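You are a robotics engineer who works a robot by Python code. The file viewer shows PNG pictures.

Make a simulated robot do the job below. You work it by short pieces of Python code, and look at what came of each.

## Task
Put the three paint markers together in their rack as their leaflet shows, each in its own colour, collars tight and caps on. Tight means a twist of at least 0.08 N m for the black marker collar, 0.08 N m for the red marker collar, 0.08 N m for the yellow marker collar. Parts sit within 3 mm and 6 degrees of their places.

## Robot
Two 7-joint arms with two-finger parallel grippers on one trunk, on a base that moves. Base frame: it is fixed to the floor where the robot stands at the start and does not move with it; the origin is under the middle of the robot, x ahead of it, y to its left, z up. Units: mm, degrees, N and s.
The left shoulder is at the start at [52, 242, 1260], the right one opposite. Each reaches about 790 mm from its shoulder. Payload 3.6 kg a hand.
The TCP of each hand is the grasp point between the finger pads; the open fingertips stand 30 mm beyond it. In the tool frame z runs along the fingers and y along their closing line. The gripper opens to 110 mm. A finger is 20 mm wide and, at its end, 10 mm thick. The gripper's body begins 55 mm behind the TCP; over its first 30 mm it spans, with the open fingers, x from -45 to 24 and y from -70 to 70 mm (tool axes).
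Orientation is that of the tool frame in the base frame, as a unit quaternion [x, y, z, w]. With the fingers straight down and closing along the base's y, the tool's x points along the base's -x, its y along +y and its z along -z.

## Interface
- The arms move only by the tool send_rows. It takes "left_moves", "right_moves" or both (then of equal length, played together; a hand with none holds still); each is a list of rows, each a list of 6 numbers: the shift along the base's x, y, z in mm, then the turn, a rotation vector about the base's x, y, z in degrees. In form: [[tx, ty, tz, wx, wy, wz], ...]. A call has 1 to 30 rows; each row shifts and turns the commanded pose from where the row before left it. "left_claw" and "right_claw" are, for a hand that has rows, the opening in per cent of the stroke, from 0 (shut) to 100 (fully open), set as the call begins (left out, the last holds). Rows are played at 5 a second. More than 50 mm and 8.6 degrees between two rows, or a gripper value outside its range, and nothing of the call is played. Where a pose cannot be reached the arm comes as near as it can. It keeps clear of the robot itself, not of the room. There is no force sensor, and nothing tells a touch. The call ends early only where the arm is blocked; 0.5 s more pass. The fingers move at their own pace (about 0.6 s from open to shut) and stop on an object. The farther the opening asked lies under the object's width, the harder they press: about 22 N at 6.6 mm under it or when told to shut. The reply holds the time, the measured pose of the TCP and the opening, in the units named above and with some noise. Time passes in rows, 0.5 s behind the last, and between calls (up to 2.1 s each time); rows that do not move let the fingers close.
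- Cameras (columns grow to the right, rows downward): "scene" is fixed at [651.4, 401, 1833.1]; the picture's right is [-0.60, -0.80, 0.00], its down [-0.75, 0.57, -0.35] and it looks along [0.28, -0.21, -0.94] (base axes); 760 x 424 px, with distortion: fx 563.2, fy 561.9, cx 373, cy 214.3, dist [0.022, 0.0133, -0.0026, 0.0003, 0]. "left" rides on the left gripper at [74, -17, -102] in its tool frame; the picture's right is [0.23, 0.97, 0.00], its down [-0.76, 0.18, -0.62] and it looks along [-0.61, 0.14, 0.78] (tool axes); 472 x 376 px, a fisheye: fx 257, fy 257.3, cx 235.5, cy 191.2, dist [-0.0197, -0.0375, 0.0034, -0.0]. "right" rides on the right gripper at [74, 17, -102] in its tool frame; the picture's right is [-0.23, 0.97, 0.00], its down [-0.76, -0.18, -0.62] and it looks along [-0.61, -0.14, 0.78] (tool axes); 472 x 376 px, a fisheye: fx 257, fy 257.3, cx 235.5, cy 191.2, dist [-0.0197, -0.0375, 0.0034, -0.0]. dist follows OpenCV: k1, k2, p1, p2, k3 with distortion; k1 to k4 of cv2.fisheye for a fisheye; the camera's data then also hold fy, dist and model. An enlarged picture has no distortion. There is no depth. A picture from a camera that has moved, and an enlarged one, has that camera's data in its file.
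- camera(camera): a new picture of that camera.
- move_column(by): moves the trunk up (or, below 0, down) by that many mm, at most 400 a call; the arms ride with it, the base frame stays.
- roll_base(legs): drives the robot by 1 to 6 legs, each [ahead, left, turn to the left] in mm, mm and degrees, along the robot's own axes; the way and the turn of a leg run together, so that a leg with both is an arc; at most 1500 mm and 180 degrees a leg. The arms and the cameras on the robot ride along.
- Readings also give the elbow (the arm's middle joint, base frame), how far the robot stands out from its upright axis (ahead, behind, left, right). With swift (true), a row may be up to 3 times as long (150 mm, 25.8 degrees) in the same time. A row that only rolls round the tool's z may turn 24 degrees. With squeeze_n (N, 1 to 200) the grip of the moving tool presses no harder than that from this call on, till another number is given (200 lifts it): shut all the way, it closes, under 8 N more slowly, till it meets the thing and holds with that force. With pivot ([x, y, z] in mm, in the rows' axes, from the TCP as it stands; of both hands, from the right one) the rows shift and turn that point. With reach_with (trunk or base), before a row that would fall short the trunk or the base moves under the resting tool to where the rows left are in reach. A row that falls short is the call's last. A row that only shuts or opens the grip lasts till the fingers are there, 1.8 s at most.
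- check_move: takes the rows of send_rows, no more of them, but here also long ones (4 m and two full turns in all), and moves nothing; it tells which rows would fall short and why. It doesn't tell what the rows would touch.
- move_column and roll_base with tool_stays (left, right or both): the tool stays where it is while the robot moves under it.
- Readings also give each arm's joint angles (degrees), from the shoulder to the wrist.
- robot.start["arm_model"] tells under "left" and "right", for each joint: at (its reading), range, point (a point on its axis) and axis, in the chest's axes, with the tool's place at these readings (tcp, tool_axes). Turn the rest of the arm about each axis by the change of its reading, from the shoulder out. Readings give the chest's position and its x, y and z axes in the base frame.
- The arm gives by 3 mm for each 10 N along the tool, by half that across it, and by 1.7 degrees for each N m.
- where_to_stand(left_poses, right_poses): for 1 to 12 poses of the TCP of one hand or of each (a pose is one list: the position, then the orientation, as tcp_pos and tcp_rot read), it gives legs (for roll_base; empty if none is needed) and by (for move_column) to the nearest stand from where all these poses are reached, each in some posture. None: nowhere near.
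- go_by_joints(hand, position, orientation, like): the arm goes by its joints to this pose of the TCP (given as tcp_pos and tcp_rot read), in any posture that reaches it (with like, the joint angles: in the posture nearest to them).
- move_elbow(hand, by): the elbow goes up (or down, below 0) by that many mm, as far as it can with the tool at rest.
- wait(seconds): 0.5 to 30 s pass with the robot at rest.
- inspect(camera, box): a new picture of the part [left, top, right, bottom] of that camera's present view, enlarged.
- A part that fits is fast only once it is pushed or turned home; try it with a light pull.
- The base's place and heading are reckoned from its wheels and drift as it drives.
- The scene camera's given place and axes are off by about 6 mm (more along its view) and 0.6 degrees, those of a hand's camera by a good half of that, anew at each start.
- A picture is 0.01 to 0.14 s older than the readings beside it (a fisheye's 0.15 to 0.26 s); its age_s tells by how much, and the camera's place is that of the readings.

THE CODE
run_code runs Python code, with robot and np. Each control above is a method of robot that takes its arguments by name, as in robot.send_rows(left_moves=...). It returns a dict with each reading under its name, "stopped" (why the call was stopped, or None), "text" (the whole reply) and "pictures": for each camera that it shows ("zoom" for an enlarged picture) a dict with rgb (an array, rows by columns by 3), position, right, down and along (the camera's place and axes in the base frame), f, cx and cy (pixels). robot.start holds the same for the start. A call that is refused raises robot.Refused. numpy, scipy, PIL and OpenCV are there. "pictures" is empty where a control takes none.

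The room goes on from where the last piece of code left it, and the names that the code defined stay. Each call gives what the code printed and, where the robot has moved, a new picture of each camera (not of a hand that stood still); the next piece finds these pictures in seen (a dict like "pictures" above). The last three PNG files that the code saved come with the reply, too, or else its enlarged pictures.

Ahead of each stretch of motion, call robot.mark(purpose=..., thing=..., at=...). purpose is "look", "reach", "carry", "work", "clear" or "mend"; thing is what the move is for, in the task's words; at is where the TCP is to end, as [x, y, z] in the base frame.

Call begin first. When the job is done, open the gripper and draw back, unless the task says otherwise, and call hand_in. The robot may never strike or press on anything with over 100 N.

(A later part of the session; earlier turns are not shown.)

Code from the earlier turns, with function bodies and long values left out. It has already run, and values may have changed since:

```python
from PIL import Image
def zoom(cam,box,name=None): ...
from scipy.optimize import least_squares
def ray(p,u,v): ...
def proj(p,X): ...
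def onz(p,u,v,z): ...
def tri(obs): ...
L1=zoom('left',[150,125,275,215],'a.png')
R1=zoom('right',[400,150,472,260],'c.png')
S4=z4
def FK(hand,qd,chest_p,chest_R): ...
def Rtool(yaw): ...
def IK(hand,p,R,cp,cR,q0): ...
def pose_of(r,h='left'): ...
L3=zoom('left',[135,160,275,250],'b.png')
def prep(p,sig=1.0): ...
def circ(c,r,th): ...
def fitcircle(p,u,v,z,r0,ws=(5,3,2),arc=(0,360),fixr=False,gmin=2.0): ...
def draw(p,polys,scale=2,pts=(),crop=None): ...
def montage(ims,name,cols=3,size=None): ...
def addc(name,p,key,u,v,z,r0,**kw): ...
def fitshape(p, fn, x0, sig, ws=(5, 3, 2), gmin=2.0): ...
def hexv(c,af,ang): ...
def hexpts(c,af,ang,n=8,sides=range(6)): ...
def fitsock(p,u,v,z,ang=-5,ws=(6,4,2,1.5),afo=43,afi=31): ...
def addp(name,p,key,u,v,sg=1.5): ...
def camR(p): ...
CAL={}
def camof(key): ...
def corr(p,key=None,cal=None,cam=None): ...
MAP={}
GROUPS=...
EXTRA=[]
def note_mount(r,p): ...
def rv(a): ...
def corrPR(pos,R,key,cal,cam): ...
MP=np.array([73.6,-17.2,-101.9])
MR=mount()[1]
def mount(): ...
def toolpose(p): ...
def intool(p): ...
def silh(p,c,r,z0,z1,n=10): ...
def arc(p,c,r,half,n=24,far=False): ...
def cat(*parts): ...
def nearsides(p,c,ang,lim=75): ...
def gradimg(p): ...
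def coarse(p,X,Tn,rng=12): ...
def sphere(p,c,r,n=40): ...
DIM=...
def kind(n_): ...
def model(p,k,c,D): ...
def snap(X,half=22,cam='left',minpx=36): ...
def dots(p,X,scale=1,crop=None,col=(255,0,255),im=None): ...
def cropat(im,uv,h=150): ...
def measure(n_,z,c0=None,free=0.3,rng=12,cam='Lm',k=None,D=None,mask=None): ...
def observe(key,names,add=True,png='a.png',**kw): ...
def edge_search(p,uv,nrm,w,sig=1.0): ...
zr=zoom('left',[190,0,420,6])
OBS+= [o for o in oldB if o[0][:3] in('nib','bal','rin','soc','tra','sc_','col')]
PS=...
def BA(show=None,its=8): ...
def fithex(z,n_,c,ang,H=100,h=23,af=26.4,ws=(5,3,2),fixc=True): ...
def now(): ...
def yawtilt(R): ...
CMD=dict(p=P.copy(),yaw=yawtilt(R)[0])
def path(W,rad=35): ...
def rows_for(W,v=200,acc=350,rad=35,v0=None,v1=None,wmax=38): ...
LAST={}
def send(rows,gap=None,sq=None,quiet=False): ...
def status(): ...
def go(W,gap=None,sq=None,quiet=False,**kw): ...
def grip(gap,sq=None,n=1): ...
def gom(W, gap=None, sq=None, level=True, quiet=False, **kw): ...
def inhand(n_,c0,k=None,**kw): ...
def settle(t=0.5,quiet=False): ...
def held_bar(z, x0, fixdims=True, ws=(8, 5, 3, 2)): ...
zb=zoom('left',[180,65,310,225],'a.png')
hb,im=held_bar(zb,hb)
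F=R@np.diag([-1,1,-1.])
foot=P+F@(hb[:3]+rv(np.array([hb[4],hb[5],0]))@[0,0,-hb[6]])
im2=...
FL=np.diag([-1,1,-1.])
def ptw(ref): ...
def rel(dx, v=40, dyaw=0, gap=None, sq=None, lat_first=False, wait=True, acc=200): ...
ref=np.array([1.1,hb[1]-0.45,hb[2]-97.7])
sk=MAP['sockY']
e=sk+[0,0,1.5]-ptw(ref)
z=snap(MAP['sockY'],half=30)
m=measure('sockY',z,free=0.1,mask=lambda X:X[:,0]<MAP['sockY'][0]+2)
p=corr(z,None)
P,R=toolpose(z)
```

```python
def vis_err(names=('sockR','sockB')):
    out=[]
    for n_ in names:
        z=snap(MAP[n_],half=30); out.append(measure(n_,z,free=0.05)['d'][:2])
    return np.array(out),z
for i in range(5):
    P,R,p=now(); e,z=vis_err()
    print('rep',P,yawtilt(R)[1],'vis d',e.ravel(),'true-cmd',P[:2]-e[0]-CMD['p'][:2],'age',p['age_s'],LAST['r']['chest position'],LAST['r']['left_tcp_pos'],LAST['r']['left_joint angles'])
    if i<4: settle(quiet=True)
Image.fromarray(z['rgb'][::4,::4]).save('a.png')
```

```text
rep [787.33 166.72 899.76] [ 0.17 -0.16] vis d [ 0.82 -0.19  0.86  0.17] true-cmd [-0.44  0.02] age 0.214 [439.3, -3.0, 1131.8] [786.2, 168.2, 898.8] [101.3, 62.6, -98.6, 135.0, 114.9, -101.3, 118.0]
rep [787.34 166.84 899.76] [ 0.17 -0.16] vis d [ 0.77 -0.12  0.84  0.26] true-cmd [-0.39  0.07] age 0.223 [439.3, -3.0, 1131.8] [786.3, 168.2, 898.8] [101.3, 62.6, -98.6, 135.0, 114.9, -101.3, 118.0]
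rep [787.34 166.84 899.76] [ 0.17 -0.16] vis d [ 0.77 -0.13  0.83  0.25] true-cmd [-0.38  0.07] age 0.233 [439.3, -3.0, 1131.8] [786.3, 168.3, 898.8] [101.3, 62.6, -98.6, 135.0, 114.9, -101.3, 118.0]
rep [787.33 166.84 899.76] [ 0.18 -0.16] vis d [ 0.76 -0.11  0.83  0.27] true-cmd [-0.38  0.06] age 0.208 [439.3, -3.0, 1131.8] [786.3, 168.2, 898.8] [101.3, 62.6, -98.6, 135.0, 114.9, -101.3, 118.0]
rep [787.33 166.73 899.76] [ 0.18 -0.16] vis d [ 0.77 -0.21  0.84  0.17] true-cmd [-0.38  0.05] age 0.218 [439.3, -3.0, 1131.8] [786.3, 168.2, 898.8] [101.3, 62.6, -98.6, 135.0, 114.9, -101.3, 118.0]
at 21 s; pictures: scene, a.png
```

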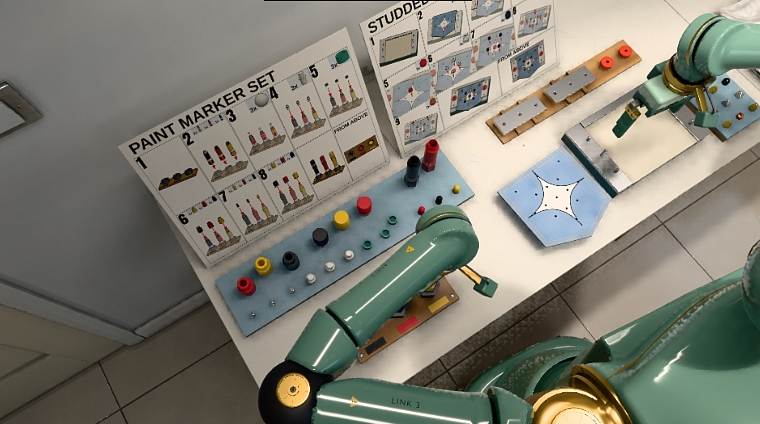

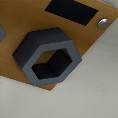

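```python
def rectpts(c,w,h,ang,n=8):
    Rz=rv(np.array([0,0,ang])); v=np.array([[-h,-w,0],[h,-w,0],[h,w,0],[-h,w,0],[-h,-w,0]])/2@Rz.T+c; X=[];Tn=[]
    for i in range(4):
        t=np.linspace(.12,.88,n if i%2==0 else 2*n)[:,None]; X.append(v[i]*(1-t)+v[i+1]*t); Tn.append(np.tile((v[i+1]-v[i])/10,(len(t),1)))
    return np.vstack(X),np.vstack(Tn)
_model=model
def model(p,k,c,D):
    if k=='lab': return rectpts(np.array(c,float),D[0],D[1],D[2])
    return _model(p,k,c,D)
DIM['lab']=[40,14,-4.65]; GROUPS.append(['labY','labR','labB'])
for n_,uv in dict(labY=(540,176),labR=(417,258),labB=(291,341)).items(): MAP[n_]=onz(corr(S4,'S'),*uv,790.5)
PSIG=[0.6,0.6,0.6,0.1,0.1,0.1]; PS['D']=[.8,.8,.8,.12,.12,.12]; PS['B']=[.8,.8,.8,.2,.2,.2]
ims=[]
def measure_k(n_,z,key,**kw):
    # picture of an earlier pose: its own correction is applied first
    c=corr(z,key); old=CAL.copy(); CAL['I']=np.zeros(6); return measure(n_,c,cam='I',**kw)
for z,key in [(S4,'S'),(L1,'L0'),(L3,'L1'),(R1,'R0'),(zr,'C')]:
    for n_ in ['labY','labR','labB']:
        m=measure_k(n_,z,key,free=1.0,rng=6); print(key,n_,m['d'],m['D'],round(m['res'],2),m['n']); OBS.append([n_,z,key,*m['uv'],0.7])
mH=observe('H',['sockR','sockB','labY','labR','labB'],free=0.5)
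z=snap(MAP['sockY'],half=30); m=measure('sockY',z,free=0.3,mask=lambda X:X[:,0]<MAP['sockY'][0]+2); OBS.append(['sockY',z,'H',*m['uv'],1.0])
BA(show=['Lm','C','D','E','F','H','bar','sock','ring1','lab'])
```

```text
S labY [ 0.04 -0.4   0.  ] [39.7  13.78 -4.54] 0.06 48
S labR [-0.04 -0.29  0.  ] [40.67 13.83 -4.54] 0.06 48
S labB [0.34 0.02 0.  ] [40.42 14.48 -4.54] 0.06 48
L0 labY [ 0.39 -0.79  0.  ] [40.19 14.06 -4.45] 0.04 48
L0 labR [ 0.46 -0.43  0.  ] [40.18 14.33 -4.6 ] 0.03 48
L0 labB [0.4  0.22 0.  ] [40.03 14.   -4.42] 0.04 48
L1 labY [ 0.18 -0.58  0.  ] [40.14 14.08 -4.46] 0.02 48
L1 labR [ 0.22 -0.28  0.  ] [40.04 14.23 -4.63] 0.1 48
L1 labB [0.16 0.34 0.  ] [39.93 13.98 -4.56] 0.02 48
R0 labY [0.52 0.25 0.  ] [40.18 14.04 -4.55] 0.04 48
R0 labR [ 0.53 -0.03  0.  ] [40.27 14.12 -4.6 ] 0.04 48
R0 labB [0.64 0.51 0.  ] [40.19 13.97 -4.67] 0.04 48
C labY [-0.14 -0.46  0.  ] [40.01 13.92 -4.41] 0.02 47
C labR [ 0.24 -0.38  0.  ] [40.42 14.33 -4.52] 0.05 46
C labB [0.09 0.11 0.  ] [40.25 14.13 -4.42] 0.06 47
sockR d [ 0.77 -0.21] D [40.2  27.42 -4.4 ] res 0.14 n 96/96
sockB d [0.83 0.17] D [40.44 27.5  -4.62] res 0.24 n 96/96
labY d [ 0.69 -0.78] D [40.19 14.04 -4.48] res 0.06 n 48/48
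labR d [ 0.9  -0.43] D [40.4  14.09 -4.52] res 0.05 n 48/48
labB d [0.77 0.27] D [40.31 13.98 -4.51] res 0.05 n 48/48
rms 0.36 its 2
Lm [-1.09 -1.63 -0.85  0.24  0.22 -0.05] [0.38 0.37 0.58 0.13 0.14 0.11]
C [ 0.23  0.08 -0.14  0.01  0.01  0.04] 
D [ 0.24  0.45 -0.66  0.04 -0.02 -0.01] 
E [-0.19 -0.54  0.38 -0.04 -0.   -0.01] 
F [ 0.18  0.02  0.27  0.02 -0.03  0.02] 
H [-0.19  0.39 -0.26  0.02  0.03  0.  ] 
barB [975.51  54.03 889.89] [0.65 0.44 0.83]
barR [980.83   5.07 889.89] [0.7  0.56 0.83]
barY [986.05 101.97 889.89] [0.65 0.41 0.83]
barY2 [957.08 110.09 889.9 ] [0.59 0.37 0.82]
labB [760.78 309.91 791.13] [0.68 0.73 1.04]
labR [755.12 240.26 791.14] [0.59 0.59 1.04]
labY [749.59 170.5  791.16] [0.54 0.51 1.04]
ring1 [921.73 205.65 800.26] [0.61 0.48 1.  ]
sockB [798.61 306.93 812.69] [0.66 0.68 0.95]
sockR [793.05 237.21 812.69] [0.56 0.53 0.95]
sockY [787.4  167.4  812.69] [0.51 0.44 0.95]
at 21 s; pictures: a.png
```

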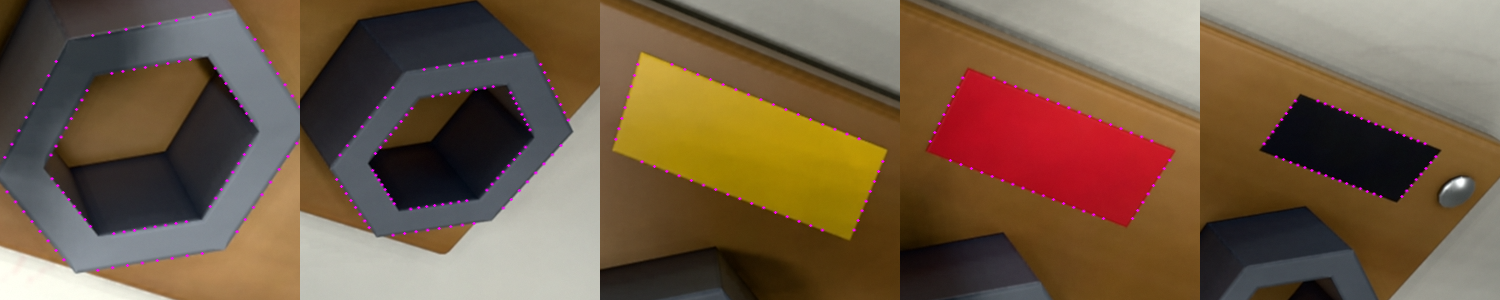

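```python
def ex70(X,cal): return np.array([np.linalg.norm(X[a+'B']-X[a+'Y'])-140 for a in('lab','sock')])/0.05
EXTRA.append(ex70); BA(show=['Lm','H','sock','lab','bar'])
DIM['lab']=[40.1,14.05,-4.55]; DIM['sock']=[40,27.4,-4.55]
CAL['I']=np.zeros(6); CAL['now']=np.zeros(6); NV=[0]
def fix(names=('labY','labR','labB'),masks={},keep=False,png=None,rng=14,quiet=False):
    ob=[];ims=[]
    for n_ in names:
        z=snap(MAP[n_],half=26 if kind(n_) in('lab','sock') else 22); m=measure(n_,z,free=0.1,rng=rng,mask=masks.get(n_)); ims.append(m['im'])
        if m['res']<0.45 and m['n']>0.6*m['N']: ob.append((n_,z,m['uv']))
        else: print('  skip',n_,m['res'],m['n'])
    def f(x):
        cal=dict(CAL,now=x); r_=[x/np.array(PSIG)]
        for n_,z,uv in ob:
            s_=np.sqrt(1+(((uv-[z['cx'],z['cy']])/z['f'])**2).sum()); r_.append((proj(corr(z,'now',cal),MAP[n_])[0]-uv)/(0.6*s_))
        return np.concatenate(r_)
    so=least_squares(f,np.zeros(6),loss='soft_l1',f_scale=2); CAL['now']=so.x
    if keep:
        NV[0]+=1
        for n_,z,uv in ob: OBS.append([n_,{a:b for a,b in z.items() if a!='rgb'},'K%d'%NV[0],*uv,0.7])
    if png: montage(ims,png,cols=min(6,len(ims)))
    P,R=tp(z)
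    if not quiet: print('fix',so.x,'maxres %.1f'%np.abs(so.fun[6:]).max(),'P',P,'P-cmd',P-CMD['p'],'yaw/tilt %.2f'%yawtilt(R)[0],yawtilt(R)[1])
    return P,R
def tp(z):
    c=CAL['now']; R=rv(c[3:])@camR(z)@MR.T; return np.array(z['position'])+c[:3]-R@MP,R
def toolcam(z):
    # the camera in the upright tool frame F (x ahead, y left, z up)
    c=intool(z); return dict(c,position=FL@c['position'],right=FL@c['right'],down=FL@c['down'],along=FL@c['along'])
def held_bar(z,x0,ws=(6,4,3,2),H=98.0):
    p=toolcam(z); sides=nearsides(p,x0[:3],x0[3],72)
    def fn(x):
        o=np.zeros(3); pp=dict(position=p['position']-x[:3])
        sl=silh(pp,o,13,-17,-60,14); sl=(sl[0][sl[0][:,1]>0],sl[1][sl[0][:,1]>0])
        X,Tn=cat(arc(pp,o,8.25,50,12),arc(pp,o-[0,0,.5],9.2,60,16,far=True),arc(pp,o-[0,0,14],13,65,24),sl,
                 hexpts(o-[0,0,H],x[7],x[3],sides=sides,n=12),hexpts(o-[0,0,x[6]],26,x[3],sides=sides))
        Rt=rv(np.array([x[4],x[5],0])); return X@Rt.T+x[:3],Tn@Rt.T
    x,res,nn=fitshape(p,fn,x0,[1,1,.5,2,.5,.5,1.5,.1],ws=ws)
    foot=x[:3]+rv(np.array([x[4],x[5],0]))@[0,0,-H]
    print('held',x,'res %.2f'%res,nn,'foot',foot); return x,foot,dots(p,fn(x)[0],1.5)
P,R=fix(['labY','labR','labB','sockR','sockB'])
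zb=zoom('left',[180,85,300,225])
hb,ref,im=held_bar(zb,np.r_[1,0,12.5,54,-.2,0,72,26]); Image.fromarray(im).save('a.png')
print('foot-sock',P+R@FL@ref-MAP['sockY'],'hex',hb[3]+yawtilt(R)[0])
```

```text
rms 0.36 its 1
Lm [-1.08 -1.64 -0.85  0.24  0.22 -0.05] [0.38 0.36 0.58 0.12 0.14 0.11]
H [-0.22  0.39 -0.26  0.02  0.03  0.  ] 
barB [975.56  54.01 889.84] [0.56 0.43 0.77]
barR [980.88   5.03 889.84] [0.62 0.52 0.77]
barY [986.11 101.97 889.84] [0.54 0.41 0.77]
barY2 [957.13 110.09 889.85] [0.5  0.37 0.76]
labB [760.79 310.04 790.98] [0.68 0.48 0.73]
labR [755.11 240.31 790.99] [0.59 0.49 0.74]
labY [749.58 170.49 791.01] [0.53 0.49 0.74]
sockB [798.61 306.98 812.6 ] [0.65 0.42 0.69]
sockR [793.05 237.25 812.59] [0.56 0.43 0.7 ]
sockY [787.41 167.43 812.59] [0.5  0.43 0.7 ]
fix [-0.23  0.36 -0.18  0.02  0.03 -0.  ] maxres 0.4 P [787.05 167.13 899.54] P-cmd [0.09 0.24 1.75] yaw/tilt 1.42 [ 0.19 -0.13]
held [ 0.95  0.12 12.36 53.64 -0.29 -0.12 72.54 26.03] res 0.30 121 foot [  1.14  -0.38 -85.64]
foot-sock [ 0.98 -0.36  1.31] hex 55.059000859299715
at 21 s; pictures: a.png
```

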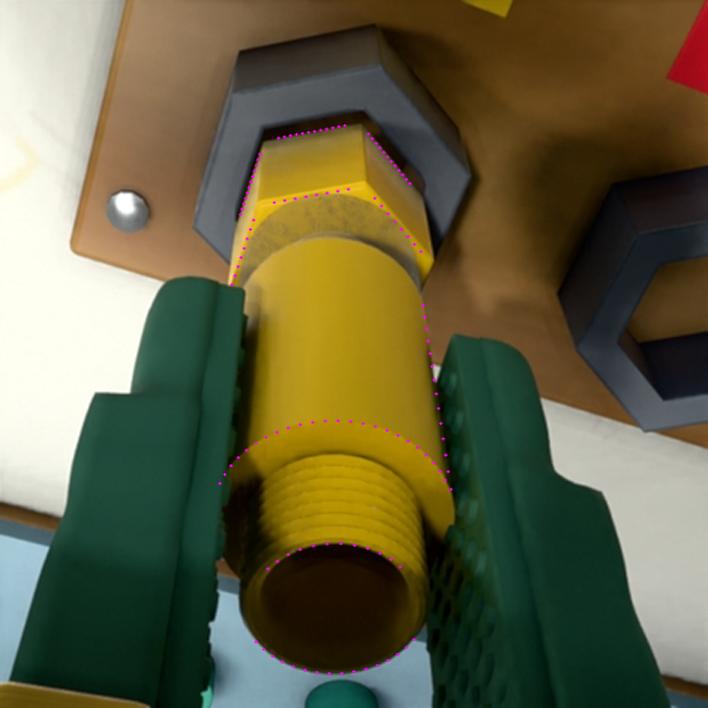

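```python
send([[-0.9,0.36,0,0,0,0.3],[0,0,-1.5,0,0,0],[0,0,-3,0,0,0],[0,0,-4.5,0,0,0]],quiet=True); settle(quiet=True)
P,R=fix(['labY','labR','labB','sockR','sockB'])
zb=zoom('left',[180,85,300,225]); 
print('foot-sock',P+R@FL@ref-MAP['sockY'])
Image.fromarray(zb['rgb']).save('a.png')
```

```text
fix [ 0.03  0.46  1.18  0.1  -0.02  0.07] maxres 0.5 P [786.25 167.71 889.91] P-cmd [0.2  0.46 1.11] yaw/tilt 1.39 [ 0.15 -0.14]
foot-sock [ 0.21  0.15 -8.32]
at 23 s; pictures: scene, left, a.png
```

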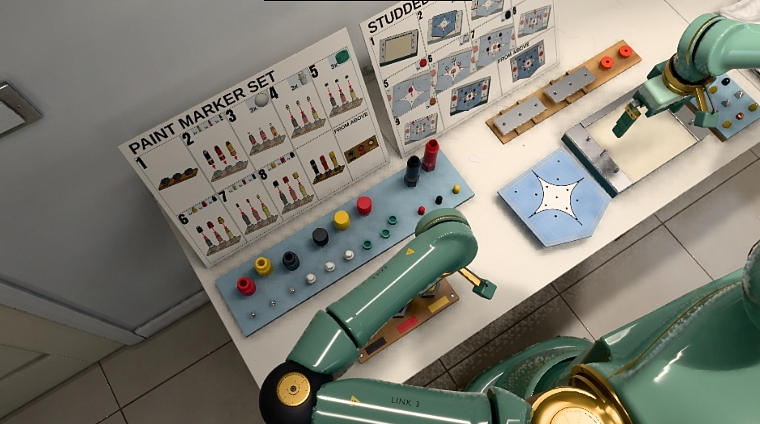

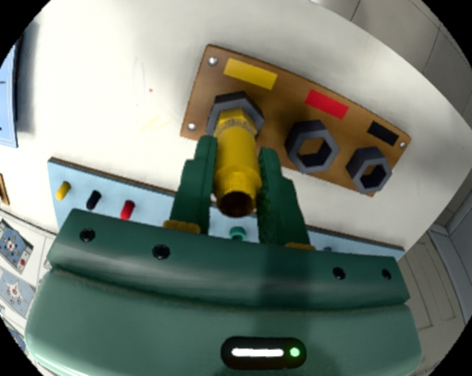

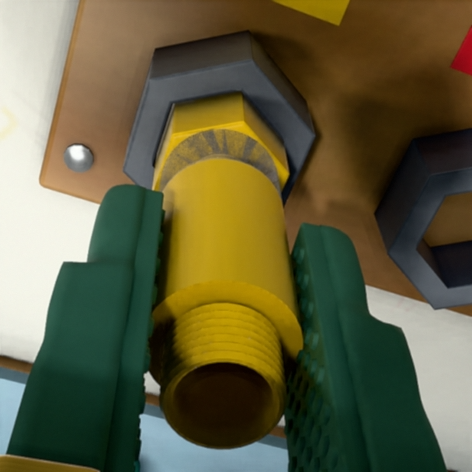

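```python
send([[-0.1,0,-3,0,0,0],[0,0,-5,0,0,0],[0,0,-4,0,0,0],[0,0,-2.5,0,0,0],[0,0,-1.5,0,0,0],[0,0,-1,0,0,0]],quiet=True); settle(quiet=True)
P,R=fix(['labY','labR','labB','sockR','sockB'])
zb=zoom('left',[180,85,300,225]); 
print('foot-sock',P+R@FL@ref-MAP['sockY'])
m=measure('barY',dict(toolcam(zb)),c0=hb[:3],cam='I',free=0.05,mask=lambda X:np.abs(X[:,1])<9); print('top in hand',m['C'])
Image.fromarray(zb['rgb']).save('a.png')
```

```text
fix [ 0.22  0.24 -0.2   0.02  0.01  0.02] maxres 0.7 P [785.74 167.7  877.32] P-cmd [-0.21  0.45  5.53] yaw/tilt 1.35 [ 0.07 -0.31]
foot-sock [ -0.05   0.03 -20.9 ]
top in hand [ 1.24  0.14 12.36]
at 25 s; pictures: scene, left, a.png
```

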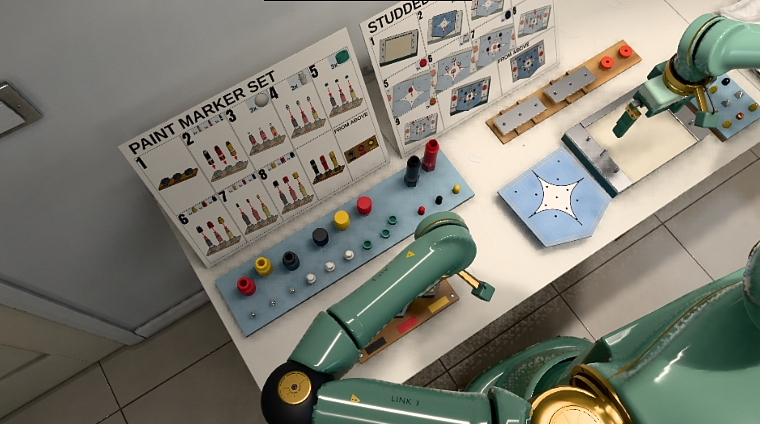

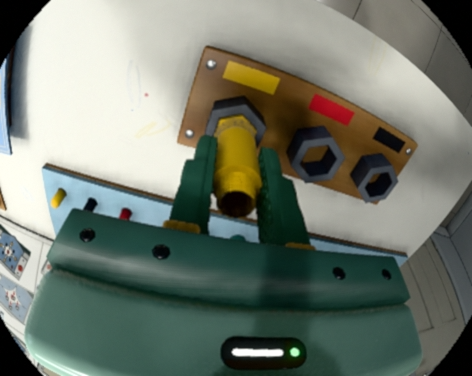

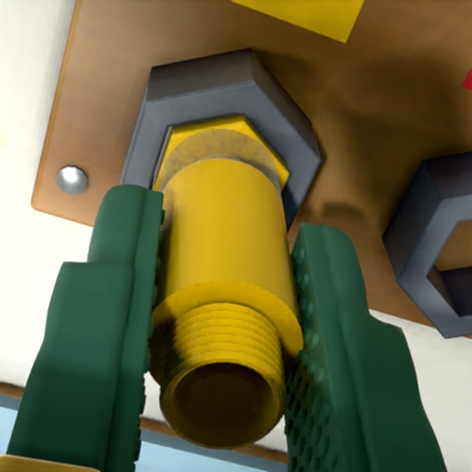

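```python
def release(gap,up=0,thing=''):
    robot.mark(purpose='clear',thing=thing,at=[float(v) for v in CMD['p']+[0,0,up]])
    send([[0,0,float(up),0,0,0]],gap=gap,quiet=True)
release(37,3.5,'yellow marker barrel')
b=MAP['barB']
robot.mark(purpose='reach',thing='black marker barrel',at=[b[0],b[1],b[2]-14])
go([[CMD['p'][0],CMD['p'][1],955,CMD['yaw']],[b[0],b[1],955,0],[b[0],b[1],b[2]+42,0]],rad=[28,20],v=220,quiet=True); settle()
def relpos(n_,c0=None,png=None,**kw):
    # a standing part as seen now: world place by the reported pose, and its offset from the TCP in base axes
    c0=MAP[n_] if c0 is None else c0
    z=snap(c0); m=measure(n_,z,c0=c0,**kw); P,R=toolpose(z); m['off']=m['C']-P; m['z']=z
    print(n_,'C',m['C'],'d',m['d'][:2],'off',m['off'],'D',m['D'],'res %.2f n %d/%d'%(m['res'],m['n'],m['N']))
    if png: Image.fromarray(m['im']).save(png)
    return m
m=relpos('barB',png='a.png',free=0.1)
```

```text
t 28.8 P [976.71  53.53 932.89] P-cmd [ 1.15 -0.48  1.05] yaw -0.19 (-0.19) tilt [0.1  0.03] gap 37.1 j7 96.5 read-P [ 0.49  0.57 -0.19]
barB C [976.54  53.23 889.84] d [ 0.98 -0.78] off [ -0.17  -0.31 -43.05] D [ 8.26  8.88 12.89 14.01] res 0.22 n 111/118
at 29 s; pictures: scene, left, a.png
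```

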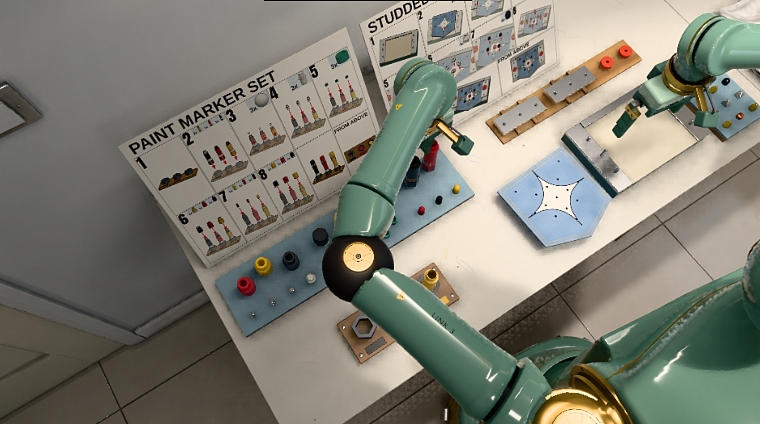

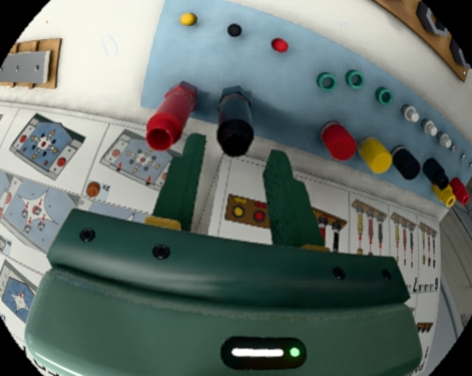

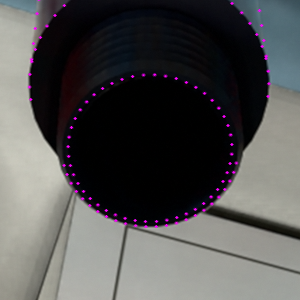

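```python
P,R=fix(['ring1','ring2','ring3','capR','barR','barB'],keep=True)
def down(dx,v=130,gap=None,dyaw=0):
    dx=np.array(dx,float)
    go([[*(CMD['p']+[dx[0],dx[1],max(dx[2]*0.3,-6)]),CMD['yaw']+dyaw],[*(CMD['p']+dx),CMD['yaw']+dyaw]],rad=3,v=v,gap=gap,quiet=True)
down(MAP['barB']-[0,0,13]-P)
r=grip(0)
zb=zoom('left',[180,85,300,225]); hb,ref,im=held_bar(zb,np.r_[0,0,13,55.2,0,0,72.5,26],H=98.7); Image.fromarray(im).save('b.png')
assert 22<r['left_finger_gap']<27
sk=MAP['sockB']; yaw=55.45-hb[3]
robot.mark(purpose='carry',thing='black marker barrel',at=[sk[0],sk[1],877])
tgt=sk+[0,0,4]-Rtool(yaw)@FL@ref-[0,0.3,1.3]
go([[CMD['p'][0],CMD['p'][1],938,CMD['yaw']],[tgt[0],tgt[1],938,yaw],[*tgt,yaw]],rad=[35,24],v=200,v1=(8,40),quiet=True); settle(quiet=True)
P,R=fix(['labY','labR','labB','sockR'],keep=True)
zb=zoom('left',[180,85,300,225]); hb,ref,im=held_bar(zb,hb,H=98.7); Image.fromarray(im).save('a.png')
print('foot-sock',P+R@FL@ref-sk,'hex',hb[3]+yawtilt(R)[0])
```

```text
skip capR 0.6726689407916651 62
fix [-0.65  0.7  -0.25  0.02  0.06  0.05] maxres 0.4 P [975.92  54.33 932.56] P-cmd [0.36 0.32 0.72] yaw/tilt -0.13 [0.11 0.09]
t 30.5 P [975.97  53.92 877.89] P-cmd [0.78 0.24 1.77] yaw -0.11 (-0.11) tilt [0.26 0.15] gap 25.1 j7 93.5 read-P [0.43 0.88 0.11]
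held [ 1.07  0.34 12.07 55.27 -0.43  0.16 72.58 25.27] res 0.25 122 foot [  0.79  -0.4  -86.62]
fix [-0.11 -0.33  0.02  0.    0.   -0.04] maxres 0.6 P [798.   306.68 903.1 ] P-cmd [ 0.19 -0.39  1.18] yaw/tilt -0.04 [ 0.09 -0.12]
held [ 1.    0.18 12.21 55.68 -0.47  0.11 72.59 25.58] res 0.39 123 foot [  0.81  -0.63 -86.49]
foot-sock [ 0.37 -0.79  4.02] hex 55.64315115481833
at 34 s; pictures: scene, left, b.png, a.png
```

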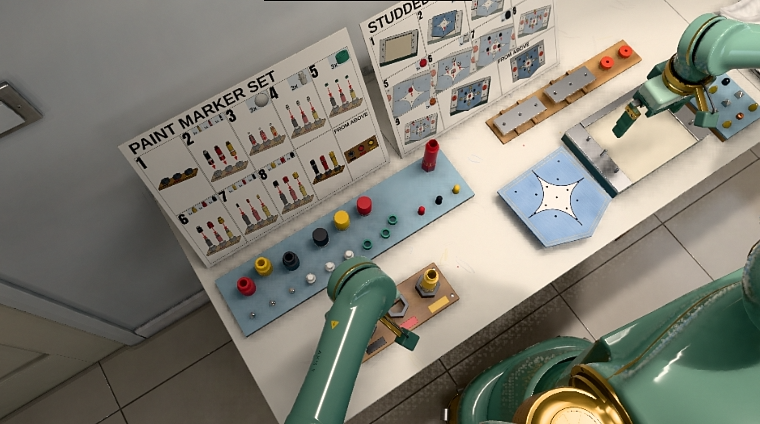

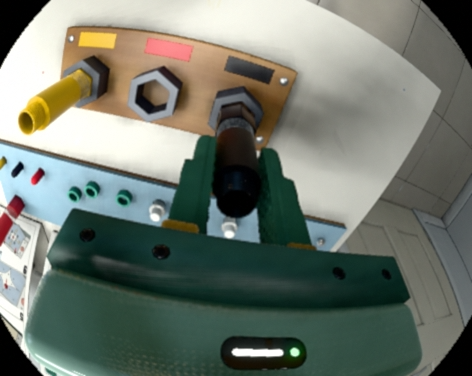

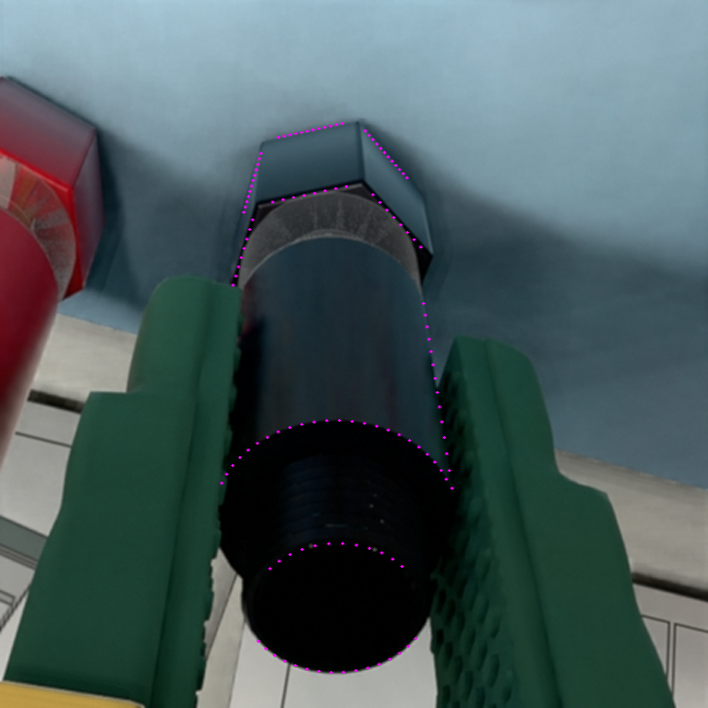

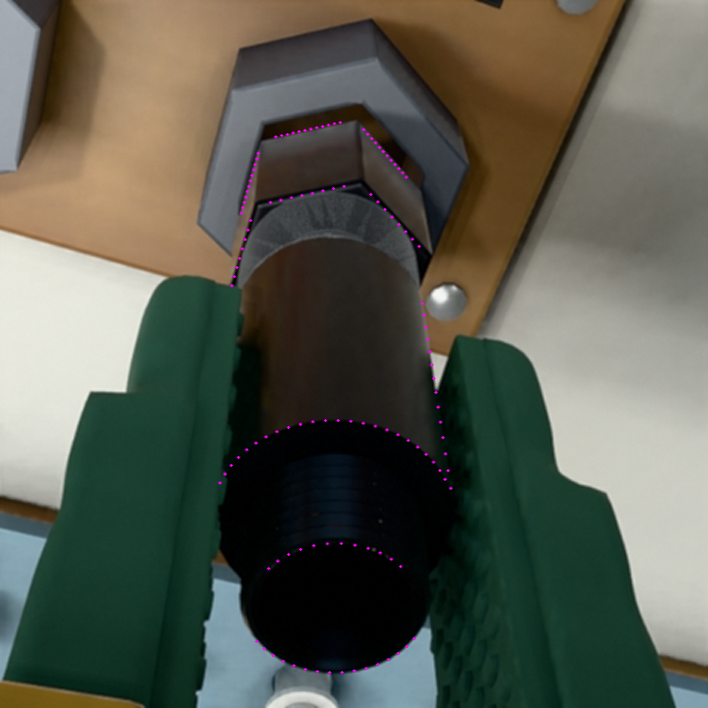

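```python
def vrows(dz,steps): 
    s_=np.array(steps,float); return [[0,0,float(dz*a/s_.sum()),0,0,0] for a in s_]
def seat_bar(e,names,dyaw=0):
    P0,_=tp(now()[2]); off0=P0[2]-CMD['p'][2]
    send([[float(-e[0]),float(-e[1]),-0.8,0,0,dyaw]]+vrows(-(e[2]-0.8)-8,[1.5,2.5,3.5,4]),quiet=True)
    P,R,_=now(); dev=P[2]-CMD['p'][2]-off0; print('give',dev)
    if dev>2.5: raise RuntimeError('jam')
    send(vrows(-13.0-3,[4,5,4,2,1]),quiet=True); settle(quiet=True)
    P,R=fix(names); print('foot-sock',P+R@FL@ref-sk)
seat_bar([0.45,-0.68,4.0],['labY','labR','labB','sockR'])
zb=zoom('left',[180,85,300,225],'a.png')
m=measure('barB',dict(toolcam(zb)),c0=hb[:3],cam='I',free=0.05,mask=lambda X:np.abs(X[:,1])<9); print('top in hand',m['C'])
```

```text
give 0.006090247962447393
fix [ 0.85  0.16 -0.32  0.04 -0.05 -0.02] maxres 1.9 P [797.18 307.55 877.17] P-cmd [-0.19 -0.2   3.25] yaw/tilt -0.03 [ 0.13 -0.35]
foot-sock [ -0.09   0.14 -21.9 ]
top in hand [ 1.26  0.22 12.21]
at 37 s; pictures: scene, left, a.png
```

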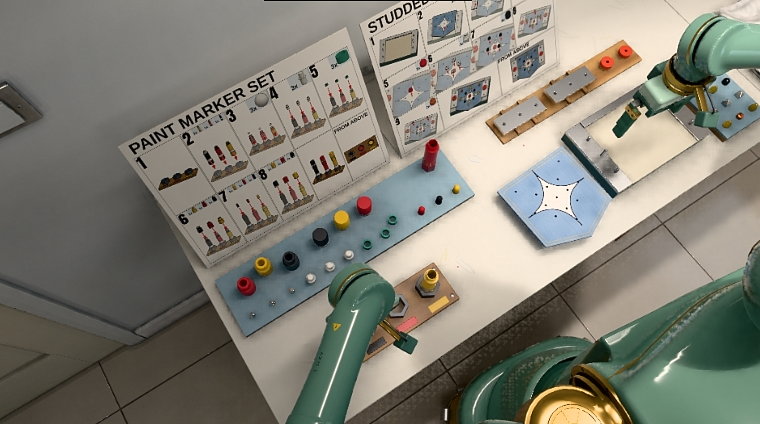

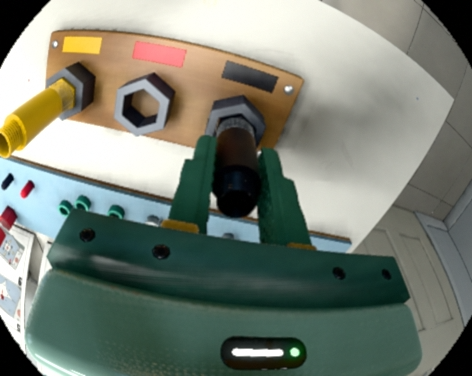

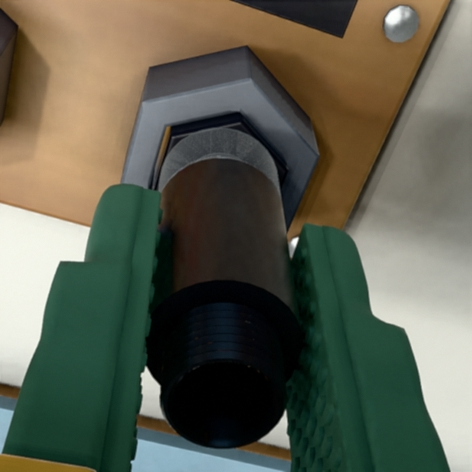

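```python
release(37,2,'black marker barrel')
b=MAP['barR']
robot.mark(purpose='reach',thing='red marker barrel',at=[b[0],b[1],b[2]-13])
go([[CMD['p'][0],CMD['p'][1],955,CMD['yaw']],[b[0],b[1],955,14],[b[0],b[1],b[2]+42,14]],rad=[28,20],v=230,quiet=True); settle(quiet=True)
m=relpos('barR',png='a.png',free=0.1)
P,R=fix(['ring1','ring2','ring3','barR'],keep=True)
z=snap(MAP['barR']-[0,0,80]); x,im=fithex(z,'barR',m['C'],11.8,H=98.7,h=26,af=26); Image.fromarray(im).save('b.png')
```

```text
barR C [981.4    4.94 889.84] d [ 0.52 -0.09] off [  0.19   0.12 -43.51] D [ 8.24  8.84 12.92 13.98] res 0.17 n 115/118
fix [-0.33  0.15 -0.22 -0.01  0.02  0.02] maxres 0.2 P [980.82   4.98 933.1 ] P-cmd [-0.06 -0.05  1.26] yaw/tilt 14.19 [0.07 0.1 ]
barR [ 97.2   27.15  12.2   71.1  981.38   5.17] 0.24385519298000427 48
at 41 s; pictures: scene, left, a.png, b.png
```

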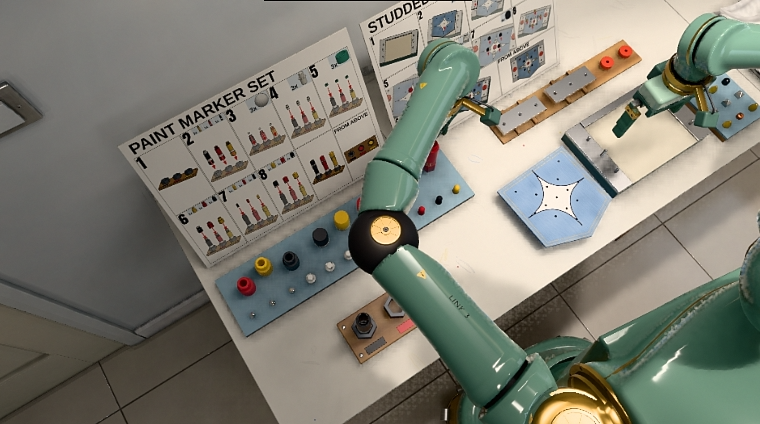

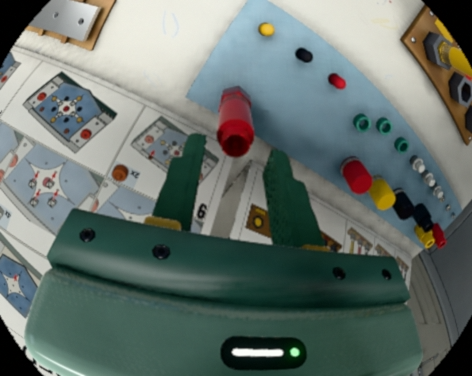

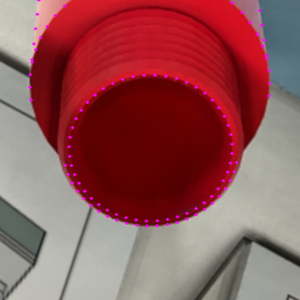

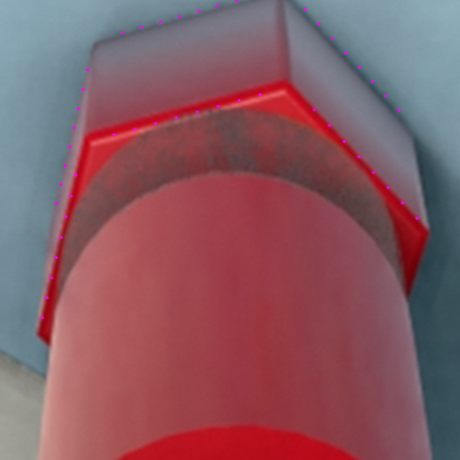

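```python
down(MAP['barR']-[0,0,13]-P)
r=grip(0)
assert 22<r['left_finger_gap']<27
zb=zoom('left',[180,85,300,225]); hb,ref,im=held_bar(zb,np.r_[0.8,0,12.3,57.8,0,0,72.5,26],H=98.7)
NIBV={n_:snap(MAP[n_]-[0,0,8],minpx=28) for n_ in ['nibY','nibB','nibR']}
sk=MAP['sockR']; yaw=55.45-hb[3]
robot.mark(purpose='carry',thing='red marker barrel',at=[sk[0],sk[1],877])
tgt=sk+[0,0,4]-Rtool(yaw)@FL@ref-[0,0,1.3]
go([[CMD['p'][0],CMD['p'][1],940,CMD['yaw']],[850,205,940,yaw+2],[tgt[0],tgt[1],940,yaw],[*tgt,yaw]],rad=[35,50,24],v=200,v1=(8,40),quiet=True); settle(quiet=True)
P,R=fix(['labY','labR','labB'],keep=True)
zb=zoom('left',[180,85,300,225]); hb,ref,im=held_bar(zb,hb,H=98.7); Image.fromarray(im).save('a.png')
print('foot-sock',P+R@FL@ref-sk,'hex',hb[3]+yawtilt(R)[0])
montage([z['rgb'] for z in NIBV.values()],'b.png')
```

```text
t 43.1 P [981.63   5.11 877.49] P-cmd [0.69 0.03 1.91] yaw 14.08 (0.08) tilt [0.07 0.04] gap 25.2 j7 108.1 read-P [-1.63 -0.71 -0.49]
held [ 0.58  0.01 12.22 57.89  0.19  0.25 73.29 26.01] res 0.29 105 foot [  0.15   0.34 -86.48]
fix [-0.49  0.12 -0.24  0.02  0.05  0.03] maxres 0.7 P [792.08 236.31 902.69] P-cmd [-0.8  -0.61  0.92] yaw/tilt -2.45 [ 0.09 -0.  ]
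held [ 0.49  0.09 12.32 58.08 -0.13  0.02 73.16 26.01] res 0.21 103 foot [  0.46  -0.13 -86.38]
foot-sock [-0.5  -0.96  3.71] hex 55.631052463057785
at 47 s; pictures: scene, left, a.png, b.png
```

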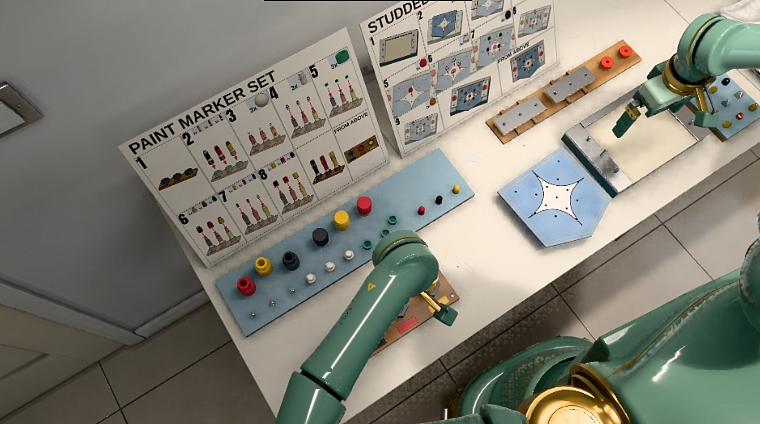

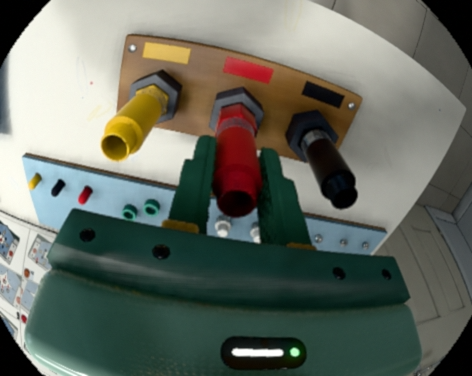

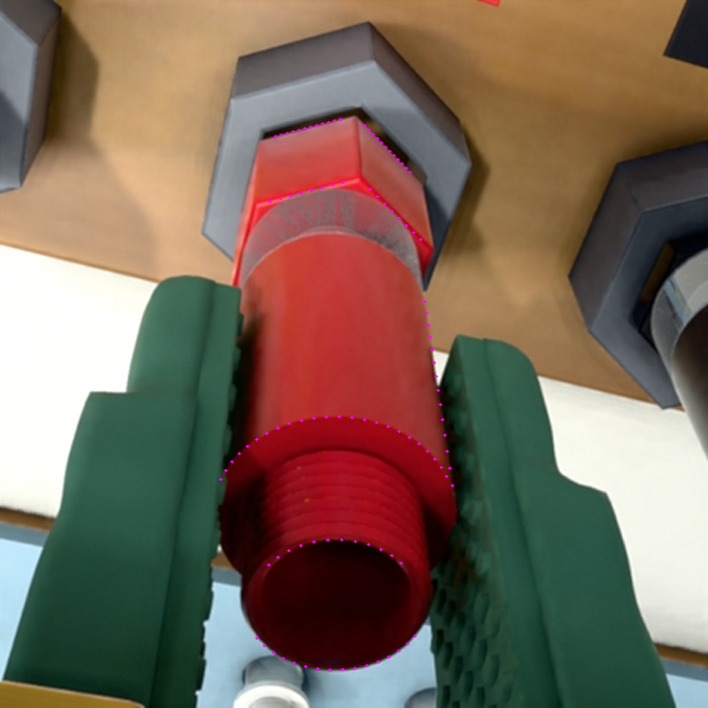

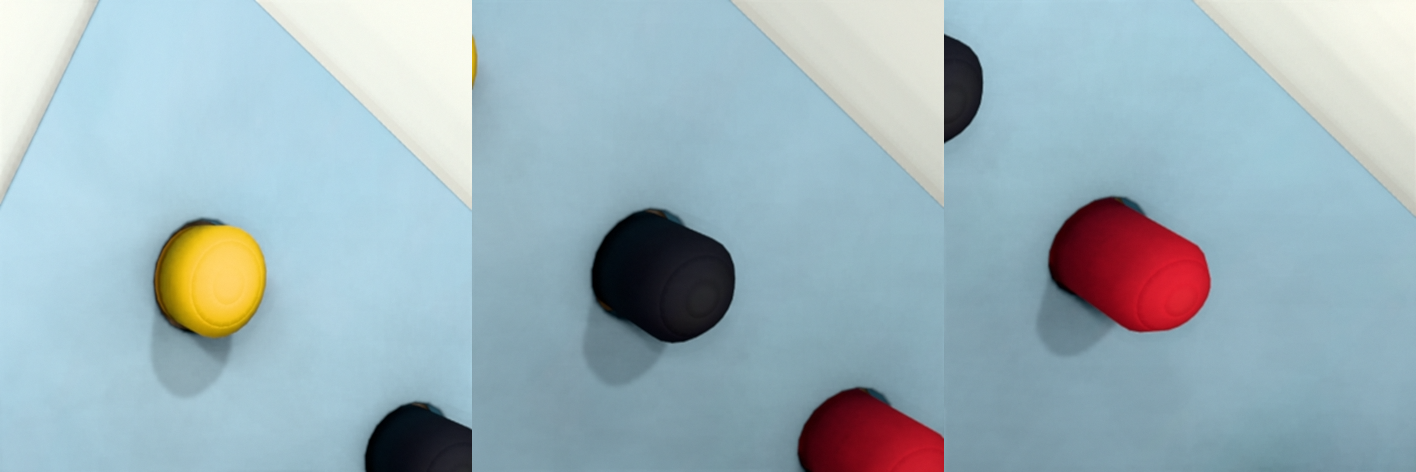

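```python
near=lambda n_: (lambda X:X[:,0]<MAP[n_][0]+2)
NM={n_:near(n_) for n_ in ['sockY','sockR','sockB']}
for c_ in 'YRB': MAP['bars'+c_]=MAP['sock'+c_]+[0,0,77.0]
GROUPS.append(['barsY','barsR','barsB'])
P,R=fix(['labY','labR','labB','sockR'],masks=NM)
e=P+R@FL@ref-sk; print('foot-sock',e)
key='K%d'%NV[0]
for n_ in ['barsY','barsB']:
    z=snap(MAP[n_]); m=measure_k(n_,z,'now',free=0.1); print(n_,m['C'],m['d'],m['res']); OBS.append([n_,z,key,*m['uv'],1.0])
seat_bar(e,['labY','labR','labB'])
m=measure('barR',dict(toolcam(zoom('left',[180,85,300,225],'a.png'))),c0=hb[:3],cam='I',free=0.05,mask=lambda X:np.abs(X[:,1])<9); print('top in hand',m['C'])
```

```text
fix [-0.53  0.23 -0.37 -0.    0.04  0.04] maxres 0.7 P [792.06 236.39 902.56] P-cmd [-0.83 -0.52  0.79] yaw/tilt -2.45 [ 0.07 -0.01]
foot-sock [-0.52 -0.9   3.58]
barsY [787.41 167.87 889.59] [0.   0.45 0.  ] 0.2799899504720812
barsB [798.8  307.64 889.6 ] [0.19 0.66 0.  ] 0.29342694581217305
give 1.1598476624780005
fix [-0.31  0.85  0.04  0.08  0.03  0.08] maxres 0.6 P [793.27 237.67 876.79] P-cmd [-0.13 -0.15  2.6 ] yaw/tilt -2.48 [0.07 0.05]
foot-sock [  0.6    0.37 -22.18]
top in hand [ 0.76  0.18 12.32]
at 50 s; pictures: scene, left, a.png
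```

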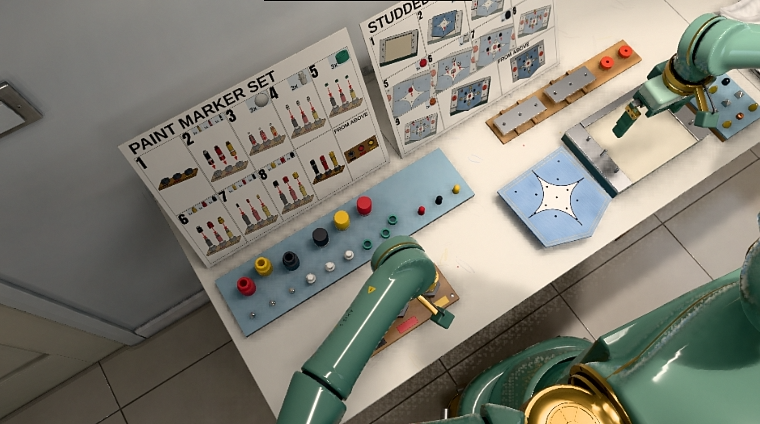

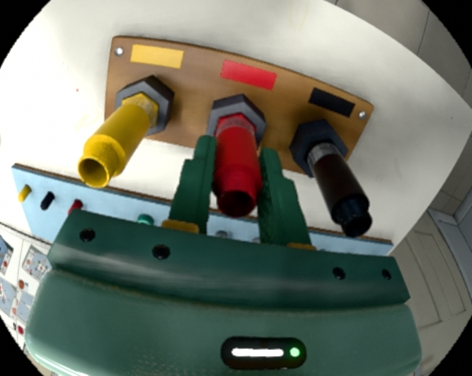

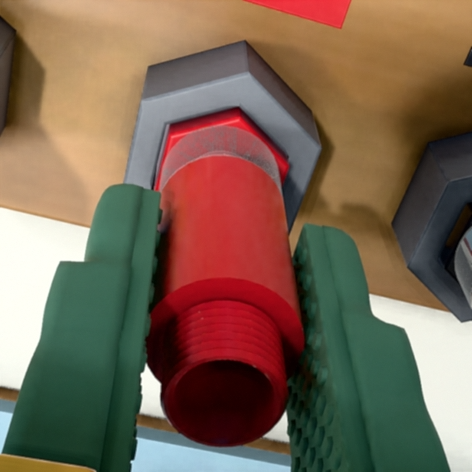

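```python
P,R=fix(['labY','labR','labB','barsY','barsB'],keep=True)
MAP.setdefault('barsR',MAP['sockR']+[0,0,77])
BA(show=['Lm','bars','sock','ball','valve','ring','col','cap','nib'])
release(37,1.5,'red marker barrel')
b=MAP['ball3']; YW=-2.5
robot.mark(purpose='reach',thing='first ball',at=[b[0],b[1],b[2]+26])
go([[CMD['p'][0],CMD['p'][1],945,CMD['yaw']],[b[0]-45,b[1]-35,945,YW],[b[0],b[1],885,YW],[b[0],b[1],b[2]+50,YW]],rad=[18,50,20],v=220,quiet=True); settle(quiet=True)
P,R=fix(['ring1','ring2','valve2','valve3','colR','colY'],png='b.png',keep=True)
BV={n_:snap(MAP[n_],minpx=28) for n_ in ['ball3','ball2','ball1']}
montage([dots(corr(z,'now'),sphere(corr(z,'now'),MAP[n_],6)[0]) for n_,z in BV.items()],'a.png')
```

```text
fix [-0.3   0.06 -0.15  0.27  0.03  0.11] maxres 2.9 P [793.29 237.24 876.65] P-cmd [-0.12 -0.58  2.46] yaw/tilt -2.46 [0.26 0.05]
rms 0.35 its 2
Lm [-1.1  -1.66 -0.84  0.23  0.23 -0.07] [0.29 0.34 0.57 0.12 0.1  0.09]
ball1 [941.99 456.42 795.35] [0.85 0.81 0.91]
ball2 [938.8  414.66 795.35] [0.79 0.76 0.91]
ball3 [935.36 372.84 795.35] [0.74 0.67 0.91]
barsB [799.55 307.9  889.12] [1.33 1.35 1.63]
barsY [788.12 167.35 889.12] [1.15 0.88 1.63]
capB [983.74 270.08 827.89] [0.48 0.44 0.71]
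capR [984.99 165.25 827.9 ] [0.44 0.35 0.71]
capY [986.93 217.65 827.89] [0.45 0.38 0.71]
colB [980.98 341.52 833.81] [0.55 0.49 0.77]
colR [990.58 434.16 833.83] [0.69 0.6  0.78]
colY [1002.72  387.89  833.82] [0.62 0.56 0.78]
nibB [908.4   38.8  812.89] [0.61 0.7  1.61]
nibR [911.52  80.71 812.88] [0.62 0.59 1.61]
nibY [905.35  -3.34 812.89] [0.63 0.83 1.61]
ring1 [922.07 205.51 800.2 ] [0.43 0.36 0.71]
ring2 [918.69 163.69 800.19] [0.42 0.32 0.71]
ring3 [932.57 135.54 800.19] [0.42 0.31 0.71]
sockB [798.86 306.79 812.58] [0.49 0.33 0.6 ]
sockR [793.32 237.09 812.57] [0.44 0.32 0.6 ]
sockY [787.68 167.23 812.58] [0.42 0.33 0.6 ]
valve1 [931.84 330.6  812.98] [0.6  0.59 0.75]
valve2 [928.64 289.04 812.98] [0.51 0.5  0.75]
valve3 [925.34 247.19 812.98] [0.46 0.43 0.75]
  skip colR 0.43220841232885215 17
  skip colY 9 0
fix [ 0.02 -1.36  0.16 -0.05 -0.01  0.01] maxres 0.4 P [936.15 372.09 845.08] P-cmd [ 0.78 -0.75 -0.28] yaw/tilt -2.50 [0.09 0.08]
at 53 s; pictures: scene, left, b.png, a.png
```

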